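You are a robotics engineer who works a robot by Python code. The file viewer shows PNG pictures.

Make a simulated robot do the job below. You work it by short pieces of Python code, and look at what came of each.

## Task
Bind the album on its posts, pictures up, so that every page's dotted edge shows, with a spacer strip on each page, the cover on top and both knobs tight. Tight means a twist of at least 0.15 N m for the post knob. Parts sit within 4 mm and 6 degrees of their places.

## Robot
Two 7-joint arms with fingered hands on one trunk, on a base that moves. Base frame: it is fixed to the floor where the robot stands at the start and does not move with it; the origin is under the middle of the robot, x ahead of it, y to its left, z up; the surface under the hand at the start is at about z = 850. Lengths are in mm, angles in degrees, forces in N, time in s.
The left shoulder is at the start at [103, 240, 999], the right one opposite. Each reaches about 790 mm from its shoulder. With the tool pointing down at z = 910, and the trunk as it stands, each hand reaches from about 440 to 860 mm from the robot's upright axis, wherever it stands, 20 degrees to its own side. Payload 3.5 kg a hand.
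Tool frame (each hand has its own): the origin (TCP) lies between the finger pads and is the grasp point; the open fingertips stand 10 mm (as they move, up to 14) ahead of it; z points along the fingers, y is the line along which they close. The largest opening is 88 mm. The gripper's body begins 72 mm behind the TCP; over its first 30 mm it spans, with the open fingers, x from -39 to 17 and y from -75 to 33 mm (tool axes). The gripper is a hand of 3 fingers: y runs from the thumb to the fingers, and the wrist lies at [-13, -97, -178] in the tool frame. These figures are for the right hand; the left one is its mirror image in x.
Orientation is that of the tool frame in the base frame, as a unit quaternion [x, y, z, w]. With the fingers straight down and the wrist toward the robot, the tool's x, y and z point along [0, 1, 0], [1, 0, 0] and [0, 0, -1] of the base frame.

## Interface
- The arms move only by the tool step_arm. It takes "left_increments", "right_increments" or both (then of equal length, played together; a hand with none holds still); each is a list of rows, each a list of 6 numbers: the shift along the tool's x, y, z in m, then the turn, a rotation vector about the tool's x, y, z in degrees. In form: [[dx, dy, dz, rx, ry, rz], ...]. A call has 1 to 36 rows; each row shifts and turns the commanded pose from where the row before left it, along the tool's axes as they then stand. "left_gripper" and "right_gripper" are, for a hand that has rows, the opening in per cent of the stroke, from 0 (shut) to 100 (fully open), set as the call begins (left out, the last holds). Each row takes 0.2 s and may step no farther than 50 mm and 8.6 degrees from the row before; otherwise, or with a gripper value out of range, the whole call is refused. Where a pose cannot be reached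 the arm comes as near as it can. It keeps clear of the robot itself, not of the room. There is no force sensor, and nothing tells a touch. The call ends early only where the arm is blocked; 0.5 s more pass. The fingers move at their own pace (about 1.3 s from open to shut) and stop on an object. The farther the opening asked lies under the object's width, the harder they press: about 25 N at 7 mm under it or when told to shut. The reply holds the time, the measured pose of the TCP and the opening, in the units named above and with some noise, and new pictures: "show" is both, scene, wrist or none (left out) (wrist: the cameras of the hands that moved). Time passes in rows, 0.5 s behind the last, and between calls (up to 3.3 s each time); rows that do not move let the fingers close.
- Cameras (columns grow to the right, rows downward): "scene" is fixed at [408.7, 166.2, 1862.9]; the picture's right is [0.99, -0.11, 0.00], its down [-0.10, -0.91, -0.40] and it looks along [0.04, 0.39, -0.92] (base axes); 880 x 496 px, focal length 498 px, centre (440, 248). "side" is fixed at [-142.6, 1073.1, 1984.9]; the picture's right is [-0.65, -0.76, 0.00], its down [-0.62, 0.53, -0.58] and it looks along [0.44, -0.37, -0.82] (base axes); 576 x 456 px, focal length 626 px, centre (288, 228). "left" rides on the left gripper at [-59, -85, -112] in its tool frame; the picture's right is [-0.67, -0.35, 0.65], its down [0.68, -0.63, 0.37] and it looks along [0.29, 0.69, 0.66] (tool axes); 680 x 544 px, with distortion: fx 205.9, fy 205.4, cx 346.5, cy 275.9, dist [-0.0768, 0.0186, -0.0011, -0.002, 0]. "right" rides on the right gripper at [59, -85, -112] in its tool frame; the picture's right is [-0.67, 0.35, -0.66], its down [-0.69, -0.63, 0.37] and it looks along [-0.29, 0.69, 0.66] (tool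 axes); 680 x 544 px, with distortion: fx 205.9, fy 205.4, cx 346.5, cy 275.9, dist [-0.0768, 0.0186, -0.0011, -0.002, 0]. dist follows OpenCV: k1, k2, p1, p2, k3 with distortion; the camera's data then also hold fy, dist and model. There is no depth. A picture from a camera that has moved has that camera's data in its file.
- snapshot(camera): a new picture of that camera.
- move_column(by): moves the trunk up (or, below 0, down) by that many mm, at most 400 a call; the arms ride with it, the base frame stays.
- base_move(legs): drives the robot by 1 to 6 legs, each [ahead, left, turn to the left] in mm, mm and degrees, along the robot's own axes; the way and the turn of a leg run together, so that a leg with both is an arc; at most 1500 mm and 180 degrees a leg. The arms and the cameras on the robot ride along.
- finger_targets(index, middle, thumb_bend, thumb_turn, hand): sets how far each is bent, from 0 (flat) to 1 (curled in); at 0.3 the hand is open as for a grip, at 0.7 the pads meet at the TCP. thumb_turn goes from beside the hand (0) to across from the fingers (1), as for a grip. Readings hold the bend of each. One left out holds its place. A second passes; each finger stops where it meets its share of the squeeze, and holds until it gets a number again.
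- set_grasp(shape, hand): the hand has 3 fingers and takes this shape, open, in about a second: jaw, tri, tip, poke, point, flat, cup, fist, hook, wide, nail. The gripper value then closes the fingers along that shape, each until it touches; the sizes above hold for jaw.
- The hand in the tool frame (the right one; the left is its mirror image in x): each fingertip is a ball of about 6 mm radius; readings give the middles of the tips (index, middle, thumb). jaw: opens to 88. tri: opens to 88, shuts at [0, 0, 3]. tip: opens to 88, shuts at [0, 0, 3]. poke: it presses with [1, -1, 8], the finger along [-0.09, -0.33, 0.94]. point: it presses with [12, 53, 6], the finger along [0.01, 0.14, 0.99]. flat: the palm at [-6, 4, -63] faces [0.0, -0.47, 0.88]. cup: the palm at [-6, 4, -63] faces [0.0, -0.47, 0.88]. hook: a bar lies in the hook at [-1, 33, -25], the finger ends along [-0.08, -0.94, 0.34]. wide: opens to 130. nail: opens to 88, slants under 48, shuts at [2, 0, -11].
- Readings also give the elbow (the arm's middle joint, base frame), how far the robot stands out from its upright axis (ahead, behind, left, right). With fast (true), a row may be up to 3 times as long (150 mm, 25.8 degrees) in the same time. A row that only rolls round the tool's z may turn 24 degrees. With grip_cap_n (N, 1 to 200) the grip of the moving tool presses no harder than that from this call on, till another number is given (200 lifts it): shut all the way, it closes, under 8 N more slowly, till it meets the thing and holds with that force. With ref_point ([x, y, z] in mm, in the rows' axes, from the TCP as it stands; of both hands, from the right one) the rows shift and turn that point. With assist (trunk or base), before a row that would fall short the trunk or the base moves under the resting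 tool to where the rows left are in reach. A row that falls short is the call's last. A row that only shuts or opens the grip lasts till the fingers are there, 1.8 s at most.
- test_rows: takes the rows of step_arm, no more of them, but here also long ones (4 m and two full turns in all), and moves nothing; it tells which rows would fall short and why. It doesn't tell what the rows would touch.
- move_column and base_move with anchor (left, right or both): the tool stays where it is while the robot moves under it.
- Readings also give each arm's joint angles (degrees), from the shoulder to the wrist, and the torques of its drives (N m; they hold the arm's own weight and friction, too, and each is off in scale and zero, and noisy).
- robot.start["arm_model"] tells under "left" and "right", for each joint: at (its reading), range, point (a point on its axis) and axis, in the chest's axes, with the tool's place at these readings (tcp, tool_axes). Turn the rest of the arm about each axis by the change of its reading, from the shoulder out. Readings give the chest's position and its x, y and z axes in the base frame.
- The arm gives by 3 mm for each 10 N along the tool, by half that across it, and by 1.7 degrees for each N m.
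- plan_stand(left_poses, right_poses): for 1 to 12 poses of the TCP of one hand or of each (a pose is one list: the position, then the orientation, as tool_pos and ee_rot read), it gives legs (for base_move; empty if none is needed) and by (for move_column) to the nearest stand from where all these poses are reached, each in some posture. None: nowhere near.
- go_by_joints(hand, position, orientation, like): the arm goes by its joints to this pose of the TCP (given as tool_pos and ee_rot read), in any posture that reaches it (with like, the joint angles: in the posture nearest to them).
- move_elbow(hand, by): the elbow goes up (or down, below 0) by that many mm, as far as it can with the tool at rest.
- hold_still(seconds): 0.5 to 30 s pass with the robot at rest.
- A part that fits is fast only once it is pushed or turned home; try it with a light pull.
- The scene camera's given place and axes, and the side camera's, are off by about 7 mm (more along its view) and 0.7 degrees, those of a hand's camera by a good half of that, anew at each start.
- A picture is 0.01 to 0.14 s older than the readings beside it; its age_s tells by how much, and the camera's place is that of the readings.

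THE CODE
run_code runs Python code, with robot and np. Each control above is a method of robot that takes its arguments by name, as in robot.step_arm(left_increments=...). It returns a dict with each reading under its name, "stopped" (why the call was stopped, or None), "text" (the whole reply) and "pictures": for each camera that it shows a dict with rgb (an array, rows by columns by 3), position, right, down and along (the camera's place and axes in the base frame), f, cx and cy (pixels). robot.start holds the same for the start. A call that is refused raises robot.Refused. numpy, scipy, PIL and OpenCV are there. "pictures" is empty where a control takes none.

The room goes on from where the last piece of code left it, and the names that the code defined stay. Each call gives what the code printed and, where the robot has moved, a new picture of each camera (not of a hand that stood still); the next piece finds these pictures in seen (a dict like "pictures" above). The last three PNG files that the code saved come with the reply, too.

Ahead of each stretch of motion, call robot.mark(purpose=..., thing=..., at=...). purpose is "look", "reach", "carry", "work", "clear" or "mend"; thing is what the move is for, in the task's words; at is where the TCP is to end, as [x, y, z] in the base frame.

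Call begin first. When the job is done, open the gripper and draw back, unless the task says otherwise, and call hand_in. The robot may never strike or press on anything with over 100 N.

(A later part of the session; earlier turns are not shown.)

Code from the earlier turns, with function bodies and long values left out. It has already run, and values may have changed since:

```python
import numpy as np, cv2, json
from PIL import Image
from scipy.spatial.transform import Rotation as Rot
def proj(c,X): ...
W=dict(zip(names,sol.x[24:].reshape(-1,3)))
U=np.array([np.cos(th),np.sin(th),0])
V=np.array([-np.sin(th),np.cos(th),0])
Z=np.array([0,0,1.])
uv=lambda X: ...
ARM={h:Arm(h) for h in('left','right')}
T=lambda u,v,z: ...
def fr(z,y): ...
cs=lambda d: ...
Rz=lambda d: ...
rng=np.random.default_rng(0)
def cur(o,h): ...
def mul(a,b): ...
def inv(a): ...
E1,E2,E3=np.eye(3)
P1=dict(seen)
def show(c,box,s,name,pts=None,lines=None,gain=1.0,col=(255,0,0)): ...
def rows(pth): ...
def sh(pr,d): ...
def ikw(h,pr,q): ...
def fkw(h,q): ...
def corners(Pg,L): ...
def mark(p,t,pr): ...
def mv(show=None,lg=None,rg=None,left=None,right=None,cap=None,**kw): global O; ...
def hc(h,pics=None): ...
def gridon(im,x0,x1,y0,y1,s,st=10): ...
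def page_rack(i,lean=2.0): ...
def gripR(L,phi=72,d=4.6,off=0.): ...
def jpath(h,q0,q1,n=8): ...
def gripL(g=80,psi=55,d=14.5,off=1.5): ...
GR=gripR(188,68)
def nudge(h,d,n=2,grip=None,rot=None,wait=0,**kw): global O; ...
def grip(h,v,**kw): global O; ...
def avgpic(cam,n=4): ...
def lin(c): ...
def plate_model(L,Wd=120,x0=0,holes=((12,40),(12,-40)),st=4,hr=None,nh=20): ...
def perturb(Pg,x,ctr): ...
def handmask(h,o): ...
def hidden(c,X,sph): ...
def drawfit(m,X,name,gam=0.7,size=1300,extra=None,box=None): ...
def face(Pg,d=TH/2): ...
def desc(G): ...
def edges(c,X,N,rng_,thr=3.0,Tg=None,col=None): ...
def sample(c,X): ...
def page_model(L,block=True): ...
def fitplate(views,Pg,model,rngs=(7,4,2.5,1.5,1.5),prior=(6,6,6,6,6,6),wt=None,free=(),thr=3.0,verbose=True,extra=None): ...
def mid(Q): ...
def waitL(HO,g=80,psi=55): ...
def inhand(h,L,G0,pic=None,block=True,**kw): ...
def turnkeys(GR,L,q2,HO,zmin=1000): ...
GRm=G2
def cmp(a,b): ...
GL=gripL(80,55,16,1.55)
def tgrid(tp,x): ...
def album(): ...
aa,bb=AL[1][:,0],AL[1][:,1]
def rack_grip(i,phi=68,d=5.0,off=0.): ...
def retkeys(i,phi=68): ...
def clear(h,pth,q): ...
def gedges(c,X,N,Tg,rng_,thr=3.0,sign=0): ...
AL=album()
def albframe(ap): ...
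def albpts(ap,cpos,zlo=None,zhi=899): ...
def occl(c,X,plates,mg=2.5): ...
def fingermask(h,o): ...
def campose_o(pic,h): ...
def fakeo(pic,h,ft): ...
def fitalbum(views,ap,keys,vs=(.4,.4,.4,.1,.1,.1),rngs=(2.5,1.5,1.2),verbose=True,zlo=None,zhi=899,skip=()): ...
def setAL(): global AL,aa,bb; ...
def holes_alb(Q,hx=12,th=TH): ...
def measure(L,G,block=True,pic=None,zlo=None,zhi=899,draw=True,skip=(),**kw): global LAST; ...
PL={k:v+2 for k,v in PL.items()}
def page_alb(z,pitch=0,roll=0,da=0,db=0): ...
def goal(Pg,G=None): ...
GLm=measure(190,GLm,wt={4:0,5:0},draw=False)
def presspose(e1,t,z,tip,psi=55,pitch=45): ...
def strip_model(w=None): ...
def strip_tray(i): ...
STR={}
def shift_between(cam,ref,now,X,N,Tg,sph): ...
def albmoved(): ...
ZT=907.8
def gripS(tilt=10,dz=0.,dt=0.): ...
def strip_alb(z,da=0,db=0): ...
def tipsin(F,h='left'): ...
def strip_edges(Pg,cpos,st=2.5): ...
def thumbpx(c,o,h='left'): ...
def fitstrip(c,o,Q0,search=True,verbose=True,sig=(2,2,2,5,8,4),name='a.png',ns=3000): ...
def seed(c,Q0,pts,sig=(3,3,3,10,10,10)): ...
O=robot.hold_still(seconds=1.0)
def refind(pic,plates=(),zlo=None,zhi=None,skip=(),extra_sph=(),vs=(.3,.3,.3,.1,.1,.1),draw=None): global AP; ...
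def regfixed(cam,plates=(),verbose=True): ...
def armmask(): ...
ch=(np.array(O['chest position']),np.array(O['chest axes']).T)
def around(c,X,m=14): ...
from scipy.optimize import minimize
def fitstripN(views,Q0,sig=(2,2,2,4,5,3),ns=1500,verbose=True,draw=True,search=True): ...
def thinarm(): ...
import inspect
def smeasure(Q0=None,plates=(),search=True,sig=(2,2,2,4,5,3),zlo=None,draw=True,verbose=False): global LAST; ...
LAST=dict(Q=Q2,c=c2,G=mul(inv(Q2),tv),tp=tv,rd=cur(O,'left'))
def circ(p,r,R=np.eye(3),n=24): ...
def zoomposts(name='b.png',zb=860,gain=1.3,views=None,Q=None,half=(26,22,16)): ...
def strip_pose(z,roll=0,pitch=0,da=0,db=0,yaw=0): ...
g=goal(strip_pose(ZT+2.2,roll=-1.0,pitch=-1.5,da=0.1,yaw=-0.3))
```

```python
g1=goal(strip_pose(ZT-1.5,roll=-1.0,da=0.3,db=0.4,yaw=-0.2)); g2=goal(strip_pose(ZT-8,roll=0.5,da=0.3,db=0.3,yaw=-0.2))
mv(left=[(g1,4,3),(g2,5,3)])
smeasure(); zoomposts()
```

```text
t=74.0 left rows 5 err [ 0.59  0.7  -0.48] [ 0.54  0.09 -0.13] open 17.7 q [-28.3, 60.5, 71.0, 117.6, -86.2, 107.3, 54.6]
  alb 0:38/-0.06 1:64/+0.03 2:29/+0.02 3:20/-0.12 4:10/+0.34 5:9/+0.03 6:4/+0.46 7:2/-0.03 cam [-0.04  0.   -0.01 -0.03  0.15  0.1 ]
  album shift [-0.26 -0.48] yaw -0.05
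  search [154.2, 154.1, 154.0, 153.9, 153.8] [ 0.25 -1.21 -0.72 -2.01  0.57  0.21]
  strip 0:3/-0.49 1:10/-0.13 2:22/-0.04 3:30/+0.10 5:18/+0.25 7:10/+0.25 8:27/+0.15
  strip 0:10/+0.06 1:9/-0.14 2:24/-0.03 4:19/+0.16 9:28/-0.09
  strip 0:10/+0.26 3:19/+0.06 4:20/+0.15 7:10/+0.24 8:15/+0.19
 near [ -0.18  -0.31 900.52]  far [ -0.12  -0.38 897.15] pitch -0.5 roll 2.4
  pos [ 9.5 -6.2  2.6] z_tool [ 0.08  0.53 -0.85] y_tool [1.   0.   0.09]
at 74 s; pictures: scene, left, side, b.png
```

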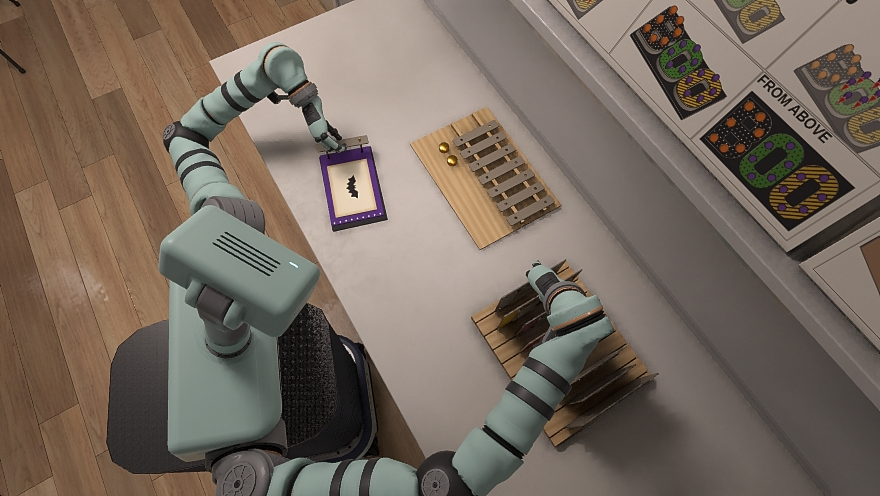

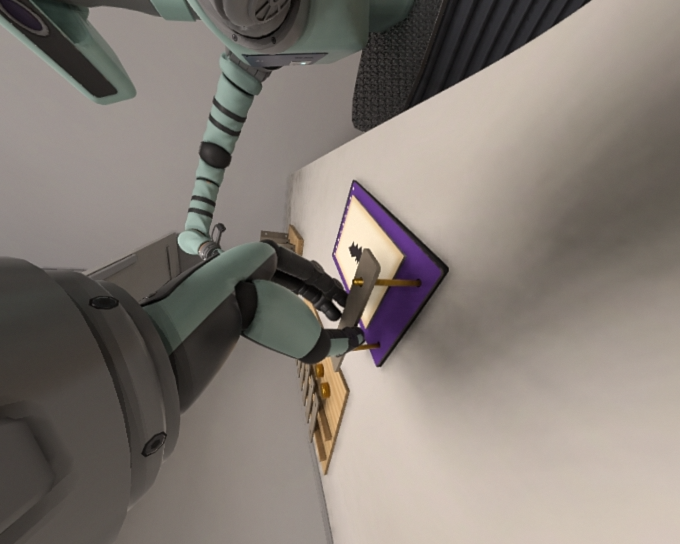

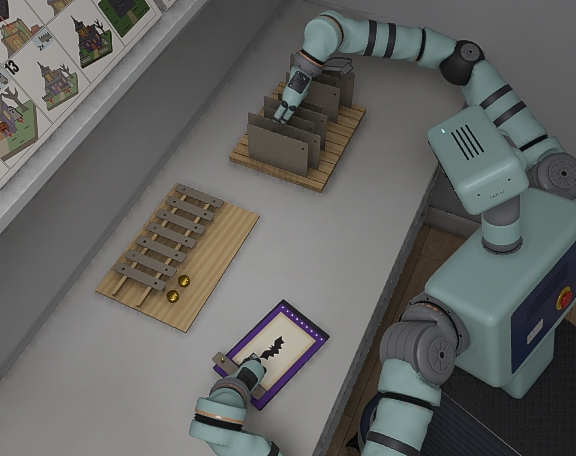

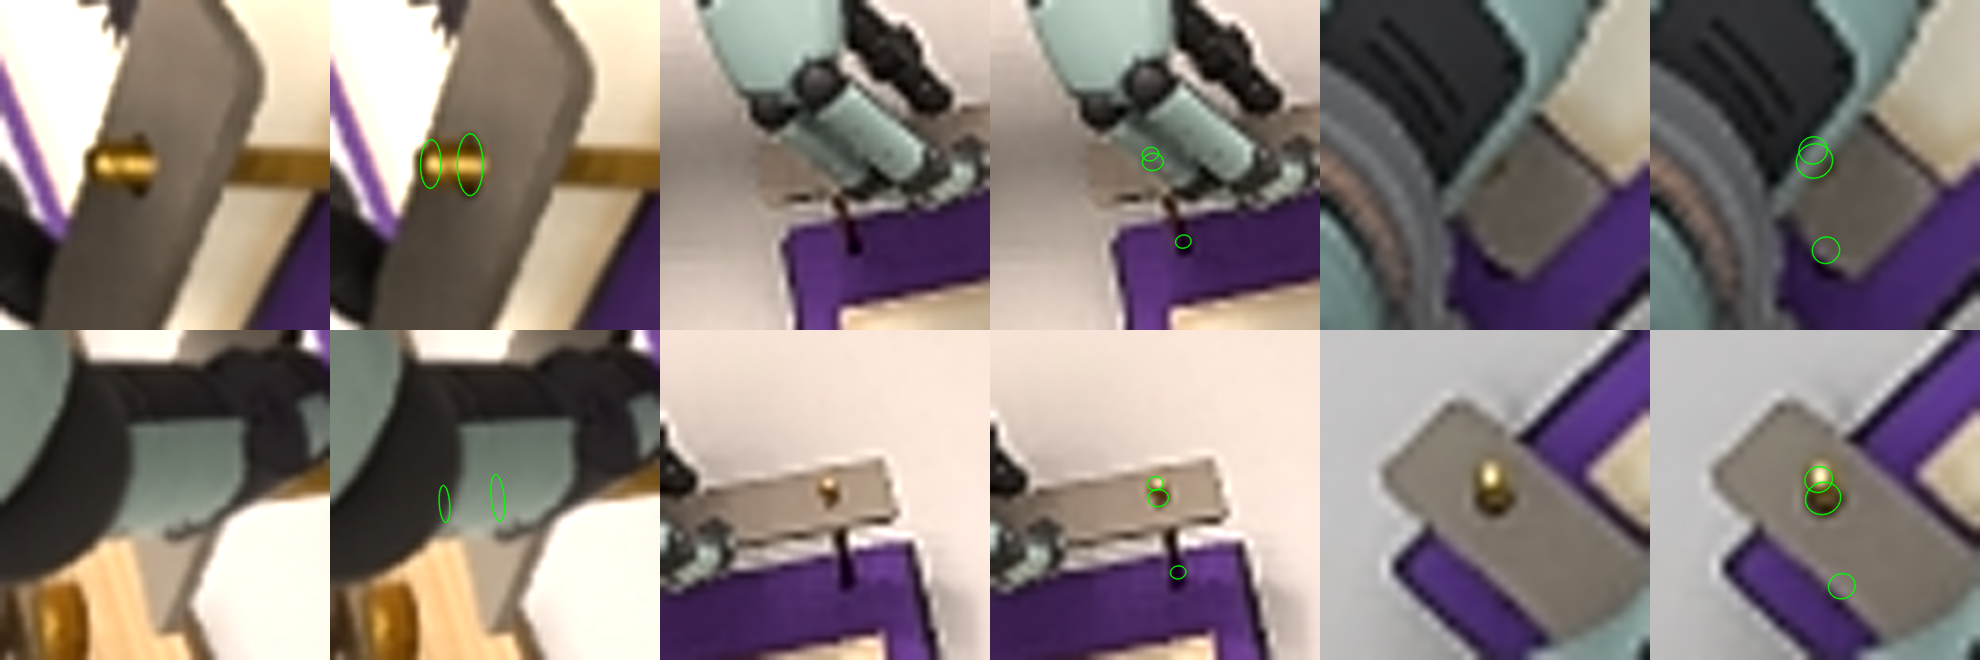

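```python
g=goal(strip_pose(866,roll=0.3,da=-0.1,db=-0.2)); mark('carry','spacer strip',g)
mv(left=[(g,9,3)])
mark('clear','spacer strip',sh(g,62*Z))
grip('left',32)
a=avgpic('left',2); show(a,(280,170,480,390),4,'a.png',gain=1.1);
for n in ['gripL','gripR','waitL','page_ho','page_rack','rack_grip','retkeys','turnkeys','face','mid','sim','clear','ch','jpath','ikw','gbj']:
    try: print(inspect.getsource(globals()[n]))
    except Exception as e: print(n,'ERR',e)
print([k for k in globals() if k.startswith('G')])
```

```text
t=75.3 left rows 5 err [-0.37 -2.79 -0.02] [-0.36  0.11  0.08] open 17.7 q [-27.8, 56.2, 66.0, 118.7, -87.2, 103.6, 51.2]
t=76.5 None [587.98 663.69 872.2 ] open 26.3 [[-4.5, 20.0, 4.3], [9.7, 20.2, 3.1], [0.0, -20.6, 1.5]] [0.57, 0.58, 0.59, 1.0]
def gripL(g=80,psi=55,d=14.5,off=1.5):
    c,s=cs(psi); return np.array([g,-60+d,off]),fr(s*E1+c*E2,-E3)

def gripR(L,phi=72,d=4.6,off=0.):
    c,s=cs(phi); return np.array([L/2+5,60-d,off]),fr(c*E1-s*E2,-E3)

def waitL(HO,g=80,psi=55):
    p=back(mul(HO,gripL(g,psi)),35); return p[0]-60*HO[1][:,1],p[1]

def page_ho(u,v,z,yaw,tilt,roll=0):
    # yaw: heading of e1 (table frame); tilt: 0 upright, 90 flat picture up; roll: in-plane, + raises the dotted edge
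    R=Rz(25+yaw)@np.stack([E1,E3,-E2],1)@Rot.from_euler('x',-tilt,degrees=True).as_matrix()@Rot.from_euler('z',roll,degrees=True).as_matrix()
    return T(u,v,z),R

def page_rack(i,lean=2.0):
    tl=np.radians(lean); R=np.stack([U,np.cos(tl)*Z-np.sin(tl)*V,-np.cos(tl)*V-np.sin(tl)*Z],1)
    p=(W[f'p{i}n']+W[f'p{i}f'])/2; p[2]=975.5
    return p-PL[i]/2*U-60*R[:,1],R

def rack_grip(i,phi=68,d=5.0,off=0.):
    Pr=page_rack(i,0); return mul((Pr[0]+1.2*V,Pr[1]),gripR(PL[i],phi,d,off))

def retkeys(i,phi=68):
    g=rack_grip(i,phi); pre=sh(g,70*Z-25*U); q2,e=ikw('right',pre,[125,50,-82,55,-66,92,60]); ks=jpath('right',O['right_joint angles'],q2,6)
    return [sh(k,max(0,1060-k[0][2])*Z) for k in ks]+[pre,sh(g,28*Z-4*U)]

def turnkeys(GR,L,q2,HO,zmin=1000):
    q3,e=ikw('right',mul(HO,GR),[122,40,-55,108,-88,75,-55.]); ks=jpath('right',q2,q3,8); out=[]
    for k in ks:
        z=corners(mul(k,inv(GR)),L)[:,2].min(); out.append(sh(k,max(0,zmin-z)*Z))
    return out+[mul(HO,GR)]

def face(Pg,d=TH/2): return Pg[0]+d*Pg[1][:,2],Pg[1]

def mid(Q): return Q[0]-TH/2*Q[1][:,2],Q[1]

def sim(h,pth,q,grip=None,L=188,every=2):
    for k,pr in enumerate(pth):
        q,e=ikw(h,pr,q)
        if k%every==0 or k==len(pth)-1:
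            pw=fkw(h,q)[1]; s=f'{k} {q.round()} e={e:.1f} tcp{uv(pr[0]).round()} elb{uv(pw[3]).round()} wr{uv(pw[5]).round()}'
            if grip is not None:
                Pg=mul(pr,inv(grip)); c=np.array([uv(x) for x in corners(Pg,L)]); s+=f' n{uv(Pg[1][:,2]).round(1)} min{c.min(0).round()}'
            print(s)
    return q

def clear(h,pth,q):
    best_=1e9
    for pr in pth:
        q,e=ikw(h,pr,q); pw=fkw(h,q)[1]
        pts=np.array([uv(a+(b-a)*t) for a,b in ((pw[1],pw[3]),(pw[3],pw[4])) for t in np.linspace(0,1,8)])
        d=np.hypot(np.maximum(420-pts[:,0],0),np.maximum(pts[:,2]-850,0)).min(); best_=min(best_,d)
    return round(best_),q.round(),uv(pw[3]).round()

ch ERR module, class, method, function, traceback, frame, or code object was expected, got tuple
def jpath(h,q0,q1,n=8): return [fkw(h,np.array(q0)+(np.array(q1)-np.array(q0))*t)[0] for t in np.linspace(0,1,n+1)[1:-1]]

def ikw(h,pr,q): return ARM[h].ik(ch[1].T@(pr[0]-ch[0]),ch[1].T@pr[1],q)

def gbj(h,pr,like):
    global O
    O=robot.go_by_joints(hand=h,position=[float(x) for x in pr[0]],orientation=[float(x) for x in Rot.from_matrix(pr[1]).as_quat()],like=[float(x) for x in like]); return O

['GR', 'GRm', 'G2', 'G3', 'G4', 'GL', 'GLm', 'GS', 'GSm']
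at 77 s; pictures: scene, left, side, a.png
```

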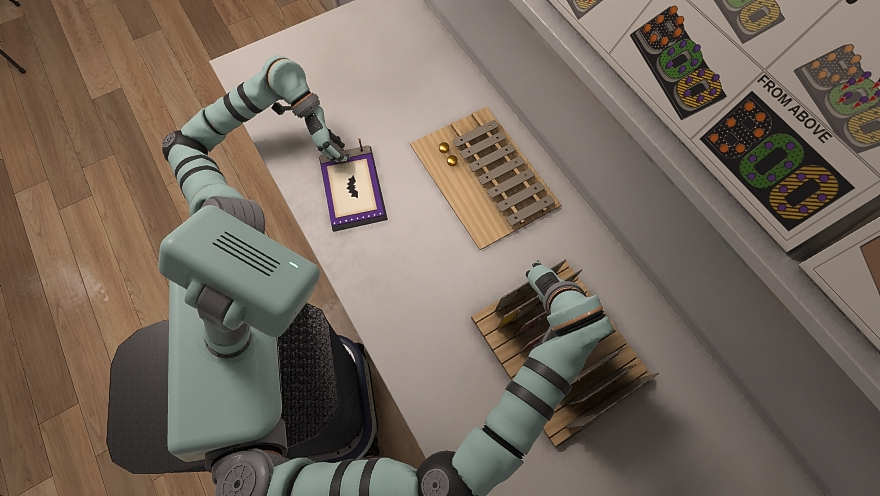

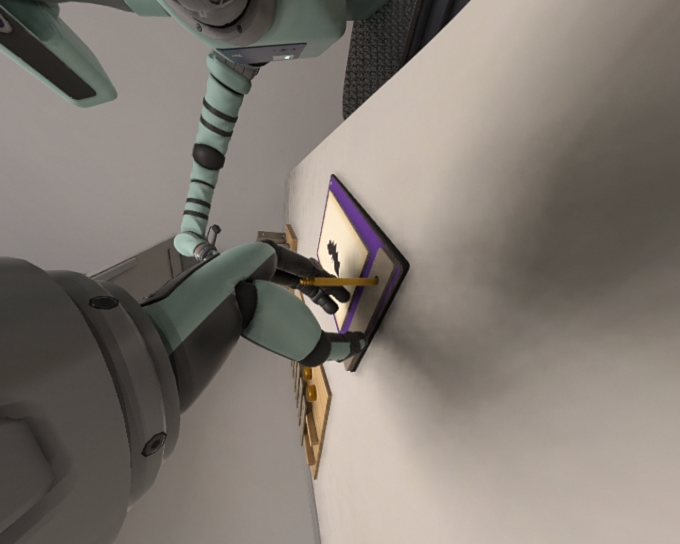

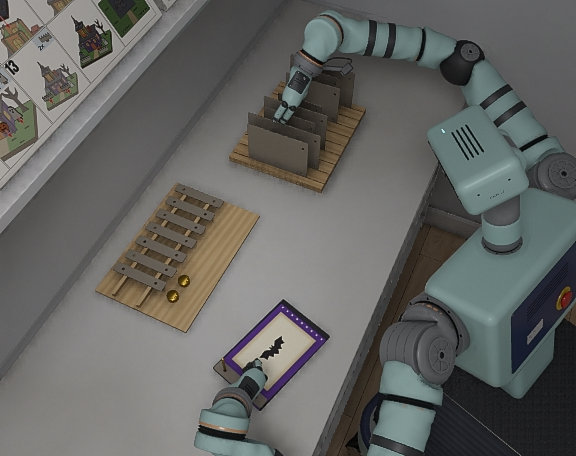

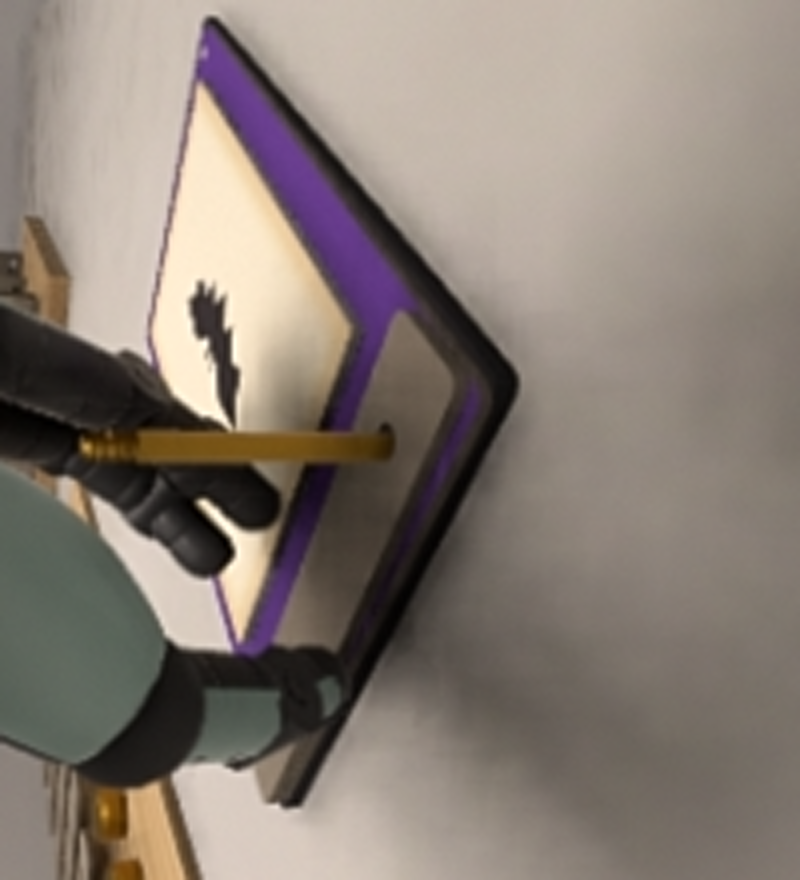

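```python
print('GL',desc(GL),'\nGLm',desc(GLm),cmp(GL,GLm)); print('GR',desc(GR),'\nGRm',desc(GRm),cmp(GR,GRm))
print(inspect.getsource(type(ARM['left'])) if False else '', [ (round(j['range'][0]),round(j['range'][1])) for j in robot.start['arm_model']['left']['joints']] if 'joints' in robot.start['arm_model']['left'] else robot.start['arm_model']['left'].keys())
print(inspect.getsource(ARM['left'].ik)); print(vars(ARM['left']).keys())
print(uv(AL[0]),uv(aa).round(2),uv(bb).round(2),ch[0],O['chest'] if 'chest' in O else [k for k in O])
```

```text
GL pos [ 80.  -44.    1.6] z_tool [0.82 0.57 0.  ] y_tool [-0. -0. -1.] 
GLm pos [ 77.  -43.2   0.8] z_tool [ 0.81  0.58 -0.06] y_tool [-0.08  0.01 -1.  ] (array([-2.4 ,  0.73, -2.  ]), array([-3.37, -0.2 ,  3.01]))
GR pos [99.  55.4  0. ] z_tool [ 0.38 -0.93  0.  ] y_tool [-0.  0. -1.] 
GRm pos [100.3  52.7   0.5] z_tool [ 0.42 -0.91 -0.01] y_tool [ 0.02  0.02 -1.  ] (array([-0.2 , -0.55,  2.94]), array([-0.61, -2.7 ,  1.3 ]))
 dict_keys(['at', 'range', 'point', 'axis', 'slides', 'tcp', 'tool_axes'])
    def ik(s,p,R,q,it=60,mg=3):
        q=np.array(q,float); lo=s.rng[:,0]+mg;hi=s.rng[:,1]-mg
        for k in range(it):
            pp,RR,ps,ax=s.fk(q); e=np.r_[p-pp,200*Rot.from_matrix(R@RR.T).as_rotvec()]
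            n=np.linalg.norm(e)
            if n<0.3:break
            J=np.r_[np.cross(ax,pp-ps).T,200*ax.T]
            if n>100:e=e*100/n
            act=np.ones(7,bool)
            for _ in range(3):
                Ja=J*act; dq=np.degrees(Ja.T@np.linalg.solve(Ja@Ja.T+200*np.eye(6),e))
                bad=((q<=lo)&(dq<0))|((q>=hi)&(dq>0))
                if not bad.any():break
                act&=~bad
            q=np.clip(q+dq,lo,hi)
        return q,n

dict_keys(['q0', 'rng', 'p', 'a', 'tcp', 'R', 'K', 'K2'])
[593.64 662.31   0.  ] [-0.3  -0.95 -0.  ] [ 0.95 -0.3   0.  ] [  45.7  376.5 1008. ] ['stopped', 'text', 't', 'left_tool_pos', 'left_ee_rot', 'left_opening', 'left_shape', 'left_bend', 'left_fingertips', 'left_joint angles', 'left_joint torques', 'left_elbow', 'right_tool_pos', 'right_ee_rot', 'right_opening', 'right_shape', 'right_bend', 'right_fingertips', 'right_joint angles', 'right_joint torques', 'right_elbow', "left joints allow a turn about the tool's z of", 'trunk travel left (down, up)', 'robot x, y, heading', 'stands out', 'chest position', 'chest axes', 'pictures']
at 77 s; pictures: none, as the robot has not moved
```

```python
print(ARM['left'].rng.round().tolist(),ARM['right'].rng.round().tolist())
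def margin(h,q): r=ARM[h].rng; return np.minimum(q-r[:,0],r[:,1]-q)
def elbclr(h,q):
    pw=fkw(h,q)[1]; pts=np.array([uv(a+(b-a)*t) for a,b in ((pw[1],pw[3]),(pw[3],pw[4]),(pw[4],pw[6])) for t in np.linspace(0,1,8)])
    return np.hypot(np.maximum(420-pts[:,0],0),np.maximum(pts[:,2]-850,0)).min()
def fam(h,pr,n=40,seed_=None,spread=40):
    out=[]; r=ARM[h].rng
    for k in range(n):
        q0=rng.uniform(r[:,0],r[:,1]) if seed_ is None else np.clip(np.array(seed_)+rng.normal(size=7)*spread,r[:,0]+3,r[:,1]-3)
        q,e=ikw(h,pr,q0)
        if e<1: out.append(q)
    return out
for g_,z_ in ((150,862),(120,878),(92,897)):
  for psi in (25,35,45,55,65):
    pr=mul(page_alb(z_,12),gripL(g_,psi,16,1.55)); F=fam('left',pr,30,[0,60,60,130,-90,100,0.],45)
    F=[q for q in F if elbclr('left',q)>70]
    if not F: print(g_,psi,'none'); continue
    F.sort(key=lambda q:-margin('left',q).min()); q=F[0]
    print(g_,psi,len(F),q.round(),'mg',margin('left',q).min().round(),'clr',round(elbclr('left',q)),'elb',uv(fkw('left',q)[1][3]).round(),'tcp',uv(pr[0]).round())
```

```text
[[-66.0, 170.0], [-23.0, 147.0], [-147.0, 147.0], [2.0, 144.0], [-164.0, 164.0], [-164.0, 164.0], [-172.0, 172.0]] [[-66.0, 170.0], [-23.0, 147.0], [-147.0, 147.0], [2.0, 144.0], [-164.0, 164.0], [-164.0, 164.0], [-172.0, 172.0]]
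150 25 none
150 35 none
150 45 none
150 55 29 [-62.  53.  58. 141. -51.  61. -92.] mg 3.0 clr 85 elb [ 184.  815. 1022.] tcp [511. 547. 894.]
150 65 11 [ -57.   57.   56.  136.  -53.   71. -100.] mg 8.0 clr 82 elb [ 211.  825. 1006.] tcp [511. 547. 894.]
120 25 none
120 35 none
120 45 1 [121.  51. 118. 141.  -9. 161.  87.] mg 3.0 clr 98 elb [ 620.  571. 1104.] tcp [520. 575. 903.]
120 55 9 [-46.  44.  61. 136. -67.  81. -85.] mg 8.0 clr 95 elb [177. 804. 940.] tcp [520. 575. 903.]
120 65 8 [-50.  53.  59. 130. -60.  84. -99.] mg 14.0 clr 92 elb [207. 822. 972.] tcp [520. 575. 903.]
92 25 none
92 35 1 [128.  56. 111. 141.  -2. 155. 102.] mg 3.0 clr 115 elb [ 604.  591. 1137.] tcp [528. 601. 917.]
92 45 14 [127.  55. 113. 135.  -7. 156.  97.] mg 8.0 clr 111 elb [ 607.  586. 1132.] tcp [528. 601. 917.]
92 55 10 [-52.  48.  64. 130. -60.  82. -92.] mg 14.0 clr 108 elb [182. 812. 973.] tcp [528. 601. 917.]
92 65 10 [-39.  49.  63. 125. -70.  99. -97.] mg 19.0 clr 97 elb [216. 814. 923.] tcp [528. 601. 917.]
at 77 s; pictures: none, as the robot has not moved
```

```python
print(O['stands out'],O['robot x, y, heading'],O['chest position'],O['chest axes'],O['trunk travel left (down, up)'])
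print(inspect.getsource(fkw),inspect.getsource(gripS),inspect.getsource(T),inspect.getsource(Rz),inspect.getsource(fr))
for i in (1,2,3,4,5,7,8,9):
    P_=page_rack(i); print(i,PL[i],uv(P_[0]).round(1),uv(rack_grip(i)[0]).round(1))
print({i:uv(STR[i][0]).round(1) for i in STR} if isinstance(STR,dict) else len(STR))
for h in('left','right'): print(h,uv(fkw(h,O[h+'_joint angles'])[1][1]).round(),O[h+'_joint angles'],uv(np.array(O[h+'_elbow'])).round())
A_=ARM['left']; print(np.linalg.norm(np.diff(A_.p,axis=0),axis=1))
print([k for k in W])
```

```text
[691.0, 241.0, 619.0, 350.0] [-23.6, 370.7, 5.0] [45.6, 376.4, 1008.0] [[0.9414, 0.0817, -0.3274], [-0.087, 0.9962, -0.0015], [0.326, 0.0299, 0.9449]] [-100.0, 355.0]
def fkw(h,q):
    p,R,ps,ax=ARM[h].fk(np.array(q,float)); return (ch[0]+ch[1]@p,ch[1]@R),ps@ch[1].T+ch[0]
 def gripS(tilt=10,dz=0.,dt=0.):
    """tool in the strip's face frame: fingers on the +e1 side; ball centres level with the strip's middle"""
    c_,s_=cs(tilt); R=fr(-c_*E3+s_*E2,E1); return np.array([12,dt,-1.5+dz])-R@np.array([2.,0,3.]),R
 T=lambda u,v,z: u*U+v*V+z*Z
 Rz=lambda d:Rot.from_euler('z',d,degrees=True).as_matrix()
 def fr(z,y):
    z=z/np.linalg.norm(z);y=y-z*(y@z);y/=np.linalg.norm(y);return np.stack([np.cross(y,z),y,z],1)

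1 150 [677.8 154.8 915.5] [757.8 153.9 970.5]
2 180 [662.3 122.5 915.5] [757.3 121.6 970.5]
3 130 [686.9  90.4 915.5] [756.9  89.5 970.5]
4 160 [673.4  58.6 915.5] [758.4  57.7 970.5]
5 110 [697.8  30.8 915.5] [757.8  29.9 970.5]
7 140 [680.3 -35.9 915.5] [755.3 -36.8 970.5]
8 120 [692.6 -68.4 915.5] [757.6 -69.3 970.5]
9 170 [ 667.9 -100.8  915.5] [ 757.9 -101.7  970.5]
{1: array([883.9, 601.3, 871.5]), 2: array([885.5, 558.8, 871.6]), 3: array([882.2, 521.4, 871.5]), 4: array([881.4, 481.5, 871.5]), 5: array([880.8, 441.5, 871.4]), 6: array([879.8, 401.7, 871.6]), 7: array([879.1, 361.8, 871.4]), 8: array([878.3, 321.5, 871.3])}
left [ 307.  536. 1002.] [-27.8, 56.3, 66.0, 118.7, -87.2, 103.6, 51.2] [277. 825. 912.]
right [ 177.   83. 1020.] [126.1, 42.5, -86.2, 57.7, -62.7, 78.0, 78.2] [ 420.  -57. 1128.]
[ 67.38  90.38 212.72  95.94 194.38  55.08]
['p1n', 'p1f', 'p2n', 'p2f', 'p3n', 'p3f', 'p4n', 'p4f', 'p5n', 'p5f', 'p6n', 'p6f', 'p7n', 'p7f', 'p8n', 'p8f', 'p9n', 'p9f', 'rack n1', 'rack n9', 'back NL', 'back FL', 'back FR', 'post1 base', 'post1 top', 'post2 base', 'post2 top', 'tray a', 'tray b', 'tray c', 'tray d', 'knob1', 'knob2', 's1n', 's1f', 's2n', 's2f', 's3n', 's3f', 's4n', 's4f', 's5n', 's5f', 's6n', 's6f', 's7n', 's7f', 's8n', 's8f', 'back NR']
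at 77 s; pictures: none, as the robot has not moved
```

```python
CH0=(ch[0].copy(),ch[1].copy()); B0=np.array([-23.6,370.7,0.])
def setbase(dv=0,du=0,dh=0,dz=0):
    global ch
    R=Rz(dh); ch=(B0+du*U+dv*V+R@(CH0[0]-B0)+dz*Z,R@CH0[1])
def gripK(L,phi=68,d=5.,side=1,e=None):
    """left hand on the page's top edge; side=1: thumb on the picture side"""
    c,s=cs(phi); return np.array([L/2+5 if e is None else e,60-d,0.]),fr(c*E1-s*E2,-side*E3)
def gripF(L,chi=0,d=22.,t=0.,off=1.55):
    """right hand on the dotted edge, thumb on the picture side; chi>0 points it toward +t"""
    c,s=cs(chi); return np.array([L-d,t,off]),fr(-c*E1+s*E2,-E3)
def rackP(i): Pr=page_rack(i,0); return Pr[0]+1.2*V,Pr[1]
def best(h,pr,n=14,seed_=None,spread=45,clr=70):
    F=[q for q in fam(h,pr,n,seed_,spread) if elbclr(h,q)>clr]
    if not F: return None
    F.sort(key=lambda q:-min(margin(h,q).min(),25)); return F[0]
def fq(h,q): return 'none' if q is None else f'{q.round().astype(int).tolist()} m{margin(h,q).min():.0f}'
for dv in (0,-100,-160,-220):
    setbase(dv); print('== dv',dv)
    for i in (2,9):
        for side in (-1,1):
            print('  rack',i,'side',side,fq('left',best('left',mul(rackP(i),gripK(PL[i],68,5,side)),20)))
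    for s in (2,8): print('  strip',s,fq('left',best('left',mul(STR[s],gripS(3)),20)))
    print('  strip@alb',fq('left',best('left',mul(strip_alb(866),gripS(3)),20)))
    for L_,z_ in((180,862),(110,902)): print('  R lay',L_,fq('right',best('right',mul(page_alb(z_,8),gripF(L_)),20)),'| chi 25',fq('right',best('right',mul(page_alb(z_,8),gripF(L_,25)),20)))
setbase()
```

```text
== dv 0
  rack 2 side -1 [108, 42, -57, 79, -124, 81, 142] m30
  rack 2 side 1 none
  rack 9 side -1 none
  rack 9 side 1 none
  strip 2 [77, 61, -8, 42, 130, -129, -32] m34
  strip 8 [86, 28, 11, 48, 93, -128, -17] m36
  strip@alb [-18, 73, 55, 109, -102, 126, 60] m35
  R lay 180 [107, 6, -71, 98, -130, 62, 10] m29 | chi 25 [112, -2, -73, 101, 69, -84, -92] m21
  R lay 110 [141, -1, -92, 79, 112, -29, -153] m19 | chi 25 [129, -9, -75, 82, -141, 69, 43] m14
== dv -100
  rack 2 side -1 [120, 65, -81, 96, -99, 61, 147] m25
  rack 2 side 1 [145, 24, -124, 61, -111, 128, -62] m23
  rack 9 side -1 [130, 18, -93, 39, 130, -60, -14] m34
  rack 9 side 1 none
  strip 2 none
  strip 8 [90, 65, -54, 55, -94, 94, 88] m53
  strip@alb [-40, 79, 63, 91, -98, 128, 35] m26
  R lay 180 [167, -14, -115, 75, 40, 12, -70] m3 | chi 25 [141, -16, -85, 75, 80, -56, -92] m7
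  R lay 110 none | chi 25 none
== dv -160
  rack 2 side -1 [106, 74, -64, 103, -104, 70, 140] m32
  rack 2 side 1 [136, 41, -104, 78, -143, 147, -68] m17
  rack 9 side -1 [138, 32, -110, 63, -66, 46, 142] m30
  rack 9 side 1 none
  strip 2 none
  strip 8 [85, 69, -47, 54, -98, 101, 80] m52
  strip@alb [-41, 81, 62, 76, -107, 140, 15] m24
  R lay 180 none | chi 25 none
  R lay 110 none | chi 25 none
== dv -220
  rack 2 side -1 [82, 74, -32, 106, -115, 88, 128] m38
  rack 2 side 1 [145, 50, -118, 91, -125, 129, -55] m25
  rack 9 side -1 [91, 4, 3, 77, 71, -129, 4] m27
  rack 9 side 1 none
  strip 2 none
  strip 8 [98, 78, -81, 50, -70, 95, 69] m48
  strip@alb [88, 124, -108, 59, -75, 129, -9] m23
  R lay 180 none | chi 25 none
  R lay 110 none | chi 25 none
at 77 s; pictures: none, as the robot has not moved
```

```python
import time
def refine(h,pr,q,clr=70):
    """walk along the arm's self-motion for the best margin to the joint limits"""
    q,e=ikw(h,pr,q)
    if e>1: return None,-e/5
    sc=lambda q:min(margin(h,q).min(),30)-max(0,clr-elbclr(h,q))
    b=sc(q)
    for k in range(14):
        q2,e=ikw(h,pr,np.clip(q+rng.normal(size=7)*12,ARM[h].rng[:,0]+3,ARM[h].rng[:,1]-3))
        if e<1 and sc(q2)>b: q,b=q2,sc(q2)
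    return q,b
t0=time.time()
for dh in (-10,0,10):
  for dv in (-30,-60,-90,-120):
    setbase(dv,0,dh); s=f'dh {dh} dv {dv}:'
    for phi in (68,55):
        q,b=refine('left',mul(rackP(9),gripK(170,phi,5,-1)),[130,25,-100,45,-70,50,142]); s+=f' r9/{phi} {b:.0f}'+(f'(J4 {q[3]:.0f})' if q is not None else '')
    for st in (2,3,4):
        q,b=refine('left',mul(STR[st],gripS(3)),[77,75,-50,45,-94,100,80]); s+=f' s{st} {b:.0f}'+(f'(J4 {q[3]:.0f})' if q is not None else '')
    for L_,z_ in((170,868),(140,885),(110,902)):
        q,b=refine('right',mul(page_alb(z_,8),gripF(L_,-5)),[120,0,-80,90,-130,62,10]); s+=f' lay{L_} {b:.0f}'
    print(s)
setbase(); print(time.time()-t0)
```

```text
dh -10 dv -30: r9/68 29(J4 31) r9/55 20(J4 49) s2 30(J4 47) s3 30(J4 55) s4 30(J4 60) lay170 15 lay140 10 lay110 4
dh -10 dv -60: r9/68 30(J4 49) r9/55 14(J4 62) s2 30(J4 39) s3 30(J4 50) s4 30(J4 57) lay170 10 lay140 4 lay110 -4
dh -10 dv -90: r9/68 27(J4 61) r9/55 22(J4 72) s2 26(J4 28) s3 30(J4 43) s4 30(J4 52) lay170 3 lay140 -4 lay110 -17
dh -10 dv -120: r9/68 24(J4 70) r9/55 6(J4 79) s2 -1 s3 30(J4 34) s4 30(J4 46) lay170 -5 lay140 -10 lay110 -19
dh 0 dv -30: r9/68 -10 r9/55 -3 s2 30(J4 37) s3 30(J4 46) s4 30(J4 50) lay170 27 lay140 22 lay110 17
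dh 0 dv -60: r9/68 -2 r9/55 30(J4 35) s2 26(J4 28) s3 30(J4 41) s4 30(J4 47) lay170 21 lay140 16 lay110 10
dh 0 dv -90: r9/68 30(J4 32) r9/55 24(J4 51) s2 -1 s3 30(J4 34) s4 30(J4 43) lay170 16 lay140 10 lay110 -0
dh 0 dv -120: r9/68 30(J4 49) r9/55 17(J4 63) s2 -3 s3 19(J4 21) s4 30(J4 37) lay170 9 lay140 -0 lay110 -5
dh 10 dv -30: r9/68 -29 r9/55 -37 s2 -1 s3 15(J4 17) s4 25(J4 27) lay170 30 lay140 30 lay110 29
dh 10 dv -60: r9/68 -19 r9/55 -17 s2 -5 s3 -1 s4 20(J4 22) lay170 30 lay140 28 lay110 23
dh 10 dv -90: r9/68 -9 r9/55 -1 s2 -4 s3 -2 s4 -0 lay170 28 lay140 23 lay110 17
dh 10 dv -120: r9/68 -3 r9/55 29(J4 37) s2 -6 s3 -3 s4 -1 lay170 22 lay140 16 lay110 10
3.293043851852417
at 77 s; pictures: none, as the robot has not moved
```

```python
setbase(-62)
def listfam(h,pr,n=150,name=''):
    F=[q for q in fam(h,pr,n)]; out=[]
    for q in sorted(F,key=lambda q:(q[5]>0,q[0])):
        if all(np.abs(q-p).max()>22 for p in out): out.append(q)
    print('--',name,uv(pr[0]).round())
    for q in out:
        if q[5]>0: print('   ',fq(h,q),'elb',uv(fkw(h,q)[1][3]).round(),'clr',round(elbclr(h,q)))
listfam('left',mul(strip_alb(875),gripS(3)),name='album')
listfam('left',mul(STR[2],gripS(3)),name='s2')
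listfam('left',mul(STR[6],gripS(3)),name='s6')
listfam('left',mul(rackP(2),gripK(180,72,5,-1)),name='r2')
listfam('left',mul(rackP(7),gripK(140,72,5,-1)),name='r7')
listfam('right',mul(page_alb(862,8),gripF(180)),name='lay180')
listfam('right',mul(page_alb(902,8),gripF(110)),name='lay110')
setbase()
r=robot.test_rows(left_increments=rows([cur(O,'left'),sh(cur(O,'left'),80*Z)])); print(r['text'], r.keys())
```

```text
-- album [592. 663. 879.]
    [-63, 83, 74, 98, -77, 109, 43] m3 elb [ 337.  768. 1073.] clr 164
    [-41, 79, 65, 98, -92, 122, 45] m25 elb [ 340.  775. 1016.] clr 164
    [-18, 72, 60, 99, -117, 145, 39] m19 elb [359. 768. 948.] clr 113
    [23, 144, -63, 100, -23, 91, 7] m3 elb [ 412.  649. 1221.] clr 164
    [47, 139, -71, 101, -38, 92, 20] m8 elb [ 378.  691. 1193.] clr 164
    [84, 136, -89, 102, -60, 100, 34] m11 elb [ 348.  733. 1135.] clr 164
    [118, 42, 106, 101, -8, 161, -99] m3 elb [ 629.  469. 1088.] clr 164
    [130, 140, -112, 101, -90, 120, 41] m7 elb [ 337.  757. 1039.] clr 164
    [143, 52, 116, 101, 9, 117, -52] m27 elb [ 579.  504. 1192.] clr 164
    [164, 61, 121, 100, 2, 99, -27] m6 elb [ 518.  559. 1240.] clr 164
-- s2 [883. 547. 873.]
    [83, 65, -15, 26, -143, 132, 41] m21 elb [ 612.  581. 1002.] clr 152
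    [84, 56, 27, 26, 159, 150, 23] m5 elb [622. 556. 991.] clr 141
    [85, 69, -35, 27, -120, 125, 45] m25 elb [ 609.  588. 1013.] clr 157
    [91, 73, -60, 27, -95, 117, 47] m25 elb [ 607.  591. 1027.] clr 157
    [92, 49, 65, 27, 105, 159, 4] m5 elb [ 630.  528. 1000.] clr 150
    [98, 74, -85, 27, -74, 112, 47] m25 elb [ 606.  590. 1042.] clr 157
    [99, 47, 89, 27, 80, 151, 3] m13 elb [ 633.  516. 1018.] clr 157
    [105, 73, -110, 27, -54, 109, 44] m25 elb [ 608.  583. 1055.] clr 157
    [107, 50, 118, 27, 57, 137, 9] m25 elb [ 631.  516. 1043.] clr 157
    [112, 70, -137, 27, -31, 108, 39] m10 elb [ 610.  572. 1067.] clr 157
    [113, 54, 144, 26, 36, 125, 17] m3 elb [ 627.  525. 1061.] clr 157
-- s6 [877. 390. 873.]
    [77, 48, 2, 53, -158, 132, 65] m6 elb [622. 525. 937.] clr 87
    [78, 57, -17, 53, -131, 117, 76] m33 elb [619. 553. 960.] clr 110
    [79, 37, 25, 53, 161, 152, 43] m3 elb [626. 479. 924.] clr 74
    [85, 66, -43, 54, -102, 102, 82] m52 elb [615. 575. 998.] clr 148
    [94, 71, -66, 54, -82, 92, 82] m52 elb [ 612.  580. 1031.] clr 157
    [103, 20, 86, 54, 74, 159, 1] m5 elb [626. 372. 994.] clr 144
    [114, 21, 108, 54, 66, 138, 10] m26 elb [ 623.  365. 1042.] clr 157
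    [126, 29, 137, 53, 51, 113, 22] m10 elb [ 618.  387. 1101.] clr 157
    [126, 66, -137, 53, -25, 78, 66] m10 elb [ 608.  539. 1118.] clr 157
-- r2 [757. 122. 970.]
    [86, 13, 3, 86, 161, 142, 87] m3 elb [596. 339. 911.] clr 61
    [88, 2, 16, 86, 134, 155, 65] m9 elb [569. 294. 908.] clr 58
    [88, 31, -18, 86, -161, 118, 115] m3 elb [628. 408. 946.] clr 96
    [96, -14, 38, 87, 101, 161, 39] m3 elb [523. 233. 930.] clr 80
    [96, 45, -40, 87, -132, 95, 133] m32 elb [ 639.  459. 1006.] clr 156
    [111, 55, -65, 87, -108, 74, 143] m29 elb [ 631.  485. 1076.] clr 179
    [127, 58, -91, 87, -87, 56, 145] m27 elb [ 611.  486. 1139.] clr 190
    [150, -20, 128, 87, 79, 102, 39] m3 elb [ 430.  186. 1124.] clr 198
    [150, 51, -128, 87, -44, 36, 131] m19 elb [ 565.  452. 1218.] clr 198
    [157, 44, -143, 87, -15, 31, 112] m4 elb [ 539.  423. 1243.] clr 201
-- r7 [755. -37. 970.]
    [106, -5, 12, 47, 161, 108, 101] m3 elb [546. 239. 993.] clr 143
    [107, 10, -23, 47, -161, 97, 119] m3 elb [ 582.  280. 1013.] clr 163
    [110, -13, 36, 47, 138, 109, 91] m10 elb [518. 215. 999.] clr 149
    [113, 19, -48, 47, -132, 84, 130] m32 elb [ 596.  304. 1047.] clr 175
    [120, 23, -68, 48, -109, 73, 135] m37 elb [ 596.  315. 1080.] clr 183
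    [120, -20, 68, 47, 116, 103, 82] m3 elb [ 487.  194. 1026.] clr 173
    [137, -20, 112, 47, 91, 89, 78] m3 elb [ 463.  188. 1080.] clr 194
    [141, 21, -124, 48, -38, 49, 127] m23 elb [ 553.  299. 1160.] clr 195
    [144, -16, 135, 47, 78, 78, 79] m7 elb [ 461.  195. 1112.] clr 196
    [147, 15, -144, 47, -8, 47, 114] m3 elb [ 528.  279. 1173.] clr 197
-- lay180 [550. 525. 885.]
    [87, -18, -52, 84, -159, 88, -17] m5 elb [432. 120. 884.] clr 34
    [106, -7, -66, 85, -135, 67, 4] m16 elb [467.  90. 964.] clr 114
    [132, -1, -87, 85, -107, 35, 25] m22 elb [ 461.   99. 1088.] clr 117
    [148, -2, -101, 85, -81, 15, 28] m21 elb [ 427.  133. 1151.] clr 117
    [157, -5, -108, 85, -35, 5, -5] m13 elb [ 402.  157. 1174.] clr 117
    [160, -6, -111, 85, 17, 5, -53] m10 elb [ 391.  167. 1180.] clr 117
    [162, -7, -113, 85, 45, 6, -80] m8 elb [ 383.  175. 1184.] clr 117
    [167, -9, -117, 85, 69, 12, -101] m3 elb [ 367.  190. 1190.] clr 117
-- lay110 [571. 591. 916.]
    [116, -20, -60, 61, -127, 64, -6] m3 elb [443. 163. 996.] clr 146
    [128, -15, -74, 61, -104, 49, 2] m8 elb [ 443.  160. 1050.] clr 147
    [148, -13, -95, 61, -57, 28, -4] m10 elb [ 413.  182. 1120.] clr 147
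    [157, -15, -105, 61, -23, 22, -23] m8 elb [ 389.  202. 1142.] clr 147
    [167, -18, -116, 61, 19, 23, -52] m3 elb [ 360.  225. 1155.] clr 147
every row is in reach
left fingertips at the last pose, as now bent (base frame): [[253.0, 830.0, 948.0], [265.0, 833.0, 957.0], [251.0, 870.0, 949.0]] dict_keys(['stopped', 'text', 'every row is in reach', 'left fingertips at the last pose, as now bent (base frame)', 'pictures'])
at 77 s; pictures: scene, side
```

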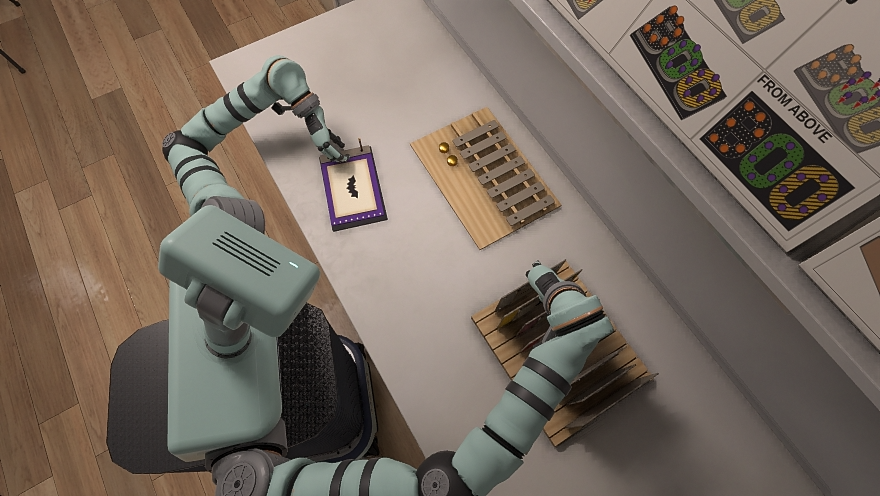

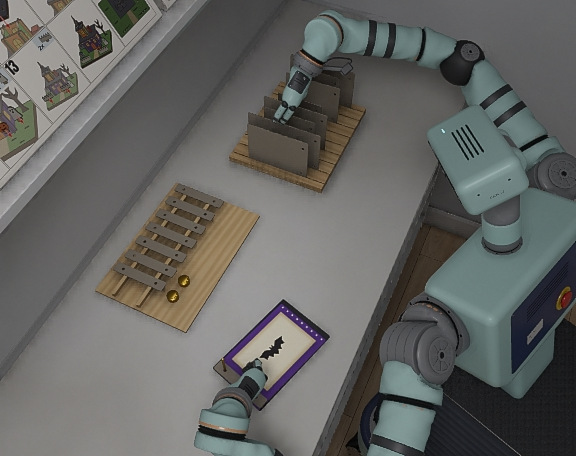

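```python
setbase(-62)
def ho2(x,L):
    u,v,z,yaw,rho,tl=x   # centre; heading of the page's plane; in-plane lift of the dotted edge; lean (picture up)
    R=Rz(25+yaw)@Rot.from_euler('x',-tl,degrees=True).as_matrix()@np.stack([E1,E3,-E2],1)@Rot.from_euler('z',rho,degrees=True).as_matrix()
    return T(u,v,z)-L/2*R[:,0],R
def armpts(h,q):
    (p,R),pw=fkw(h,q); s=1 if h=='right' else -1
    chn=[(pw[1],58),(pw[3],55),(pw[4],48),(pw[5],48),(pw[6],45),(p+R@np.array([-12*s,-50,-117]),40),(p+R@np.array([0,0,-75]),30),(p,10)]; out=[]
    for (a,ra),(b,rb) in zip(chn[:-1],chn[1:]): out+=[np.r_[a+(b-a)*t,ra+(rb-ra)*t] for t in np.linspace(0,1,5)]
    out.append(np.r_[p+R@np.array([59*s,-85,-118]),25]); return np.array(out)
def gap(A,B): return (np.linalg.norm(A[:,None,:3]-B[None,:,:3],axis=2)-A[:,None,3]-B[None,:,3]).min()
def envclr(A):
    p=np.array([uv(a[:3]) for a in A]); d=np.hypot(np.maximum(420-p[:,0],0),np.maximum(p[:,2]-850,0))-A[:,3]
    dr=np.linalg.norm(np.maximum(np.maximum([640,-130,0]-p,p-[850,175,978]),0),axis=1)-A[:,3]
    return min(d.min(),dr.min())
qLr=np.array([111,40,-65,70,-108,74,140.]); qLs=np.array([88,68,-50,50,-100,103,75.]); qRl=np.array([125,-5,-80,80,-110,45,15.])
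def hocost(x,L=170,verbose=False):
    P_=ho2(x,L); ql,e1=ikw('left',mul(P_,gripK(L,72,5,-1)),qLr); qr,e2=ikw('right',mul(P_,gripF(L)),[110,30,-60,100,-100,60,30.])
    if e1>1 or e2>1: return 1e3+e1+e2
    A,B=armpts('left',ql),armpts('right',qr); cz=np.array([np.r_[c,2] for c in corners(P_,L)])
    ml,mr=margin('left',ql).min(),margin('right',qr).min(); ec=min(envclr(A),envclr(B),envclr(cz)); gp=gap(A,B)
    c=3*max(0,28-ml)+3*max(0,28-mr)+2*max(0,45-ec)+2*max(0,40-gp)+0.25*(np.linalg.norm(ql-qLr)+np.linalg.norm(ql-qLs)+1.5*np.linalg.norm(qr-qRl))+max(0,25-abs(ql[5]))+max(0,25-abs(qr[5]))+max(0,ql[5]-125)
    if verbose: print(np.round(x),fq('left',ql),fq('right',qr),f'env {ec:.0f} gap {gp:.0f} cost {c:.0f}','Ltcp',uv(mul(P_,gripK(L,72,5,-1))[0]).round(),'Rtcp',uv(mul(P_,gripF(L))[0]).round())
    return c
t0=time.time(); xs=rng.uniform([500,150,1000,-90,0,-20],[800,450,1250,10,110,60],size=(1500,6)); cs0=np.array([hocost(x) for x in xs]); res=[]
for j in np.argsort(cs0)[:6]:
    r=minimize(hocost,xs[j],method='Nelder-Mead',options=dict(initial_simplex=xs[j]+np.r_[np.zeros((1,6)),np.diag([30,30,30,10,10,10.])],maxfev=300)); res.append(r.x); hocost(r.x,verbose=True)
print(time.time()-t0); setbase()
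```

```text
[ 503.  336. 1149.  -49.  -21.   17.] [116, 76, -39, 90, -60, 125, 99] m39 [120, 49, -82, 109, -130, -31, 9] m34 env 89 gap 60 cost 80 Ltcp [ 530.  327. 1196.] Rtcp [ 535.  286. 1127.]
[ 514.  409. 1107.  -76.  -15.   71.] [66, 72, -18, 95, -25, 125, 78] m39 [117, 37, -54, 116, -97, 53, -19] m28 env 62 gap 60 cost 86 Ltcp [ 566.  402. 1124.] Rtcp [ 513.  346. 1103.]
[ 609.  298. 1073.  -70.    6.  -11.] [122, 79, -52, 98, -78, 121, 57] m43 [117, 51, -85, 100, -136, -26, -30] m28 env 48 gap 60 cost 85 Ltcp [ 599.  295. 1127.] Rtcp [ 627.  239. 1079.]
[ 670.  342. 1136.   18. -129.   49.] [80, 54, -40, 59, -21, 125, 121] m39 [93, 29, -43, 101, -85, 39, -5] m43 env 46 gap 60 cost 79 Ltcp [ 716.  326. 1111.] Rtcp [ 644.  294. 1105.]
[ 446.  457. 1318.  -57.  -32.   49.] [118, 77, -28, 72, -27, 125, 118] m39 [134, 32, -44, 105, -99, 45, -13] m36 env 129 gap 60 cost 77 Ltcp [ 491.  447. 1347.] Rtcp [ 453.  398. 1297.]
[ 434.  457. 1342.  -37.  -50.   41.] [123, 78, -31, 69, -32, 125, 134] m38 [129, 29, -46, 107, -107, 26, 4] m37 env 131 gap 60 cost 75 Ltcp [ 483.  446. 1365.] Rtcp [ 446.  407. 1307.]
59.57386612892151
at 77 s; pictures: none, as the robot has not moved
```

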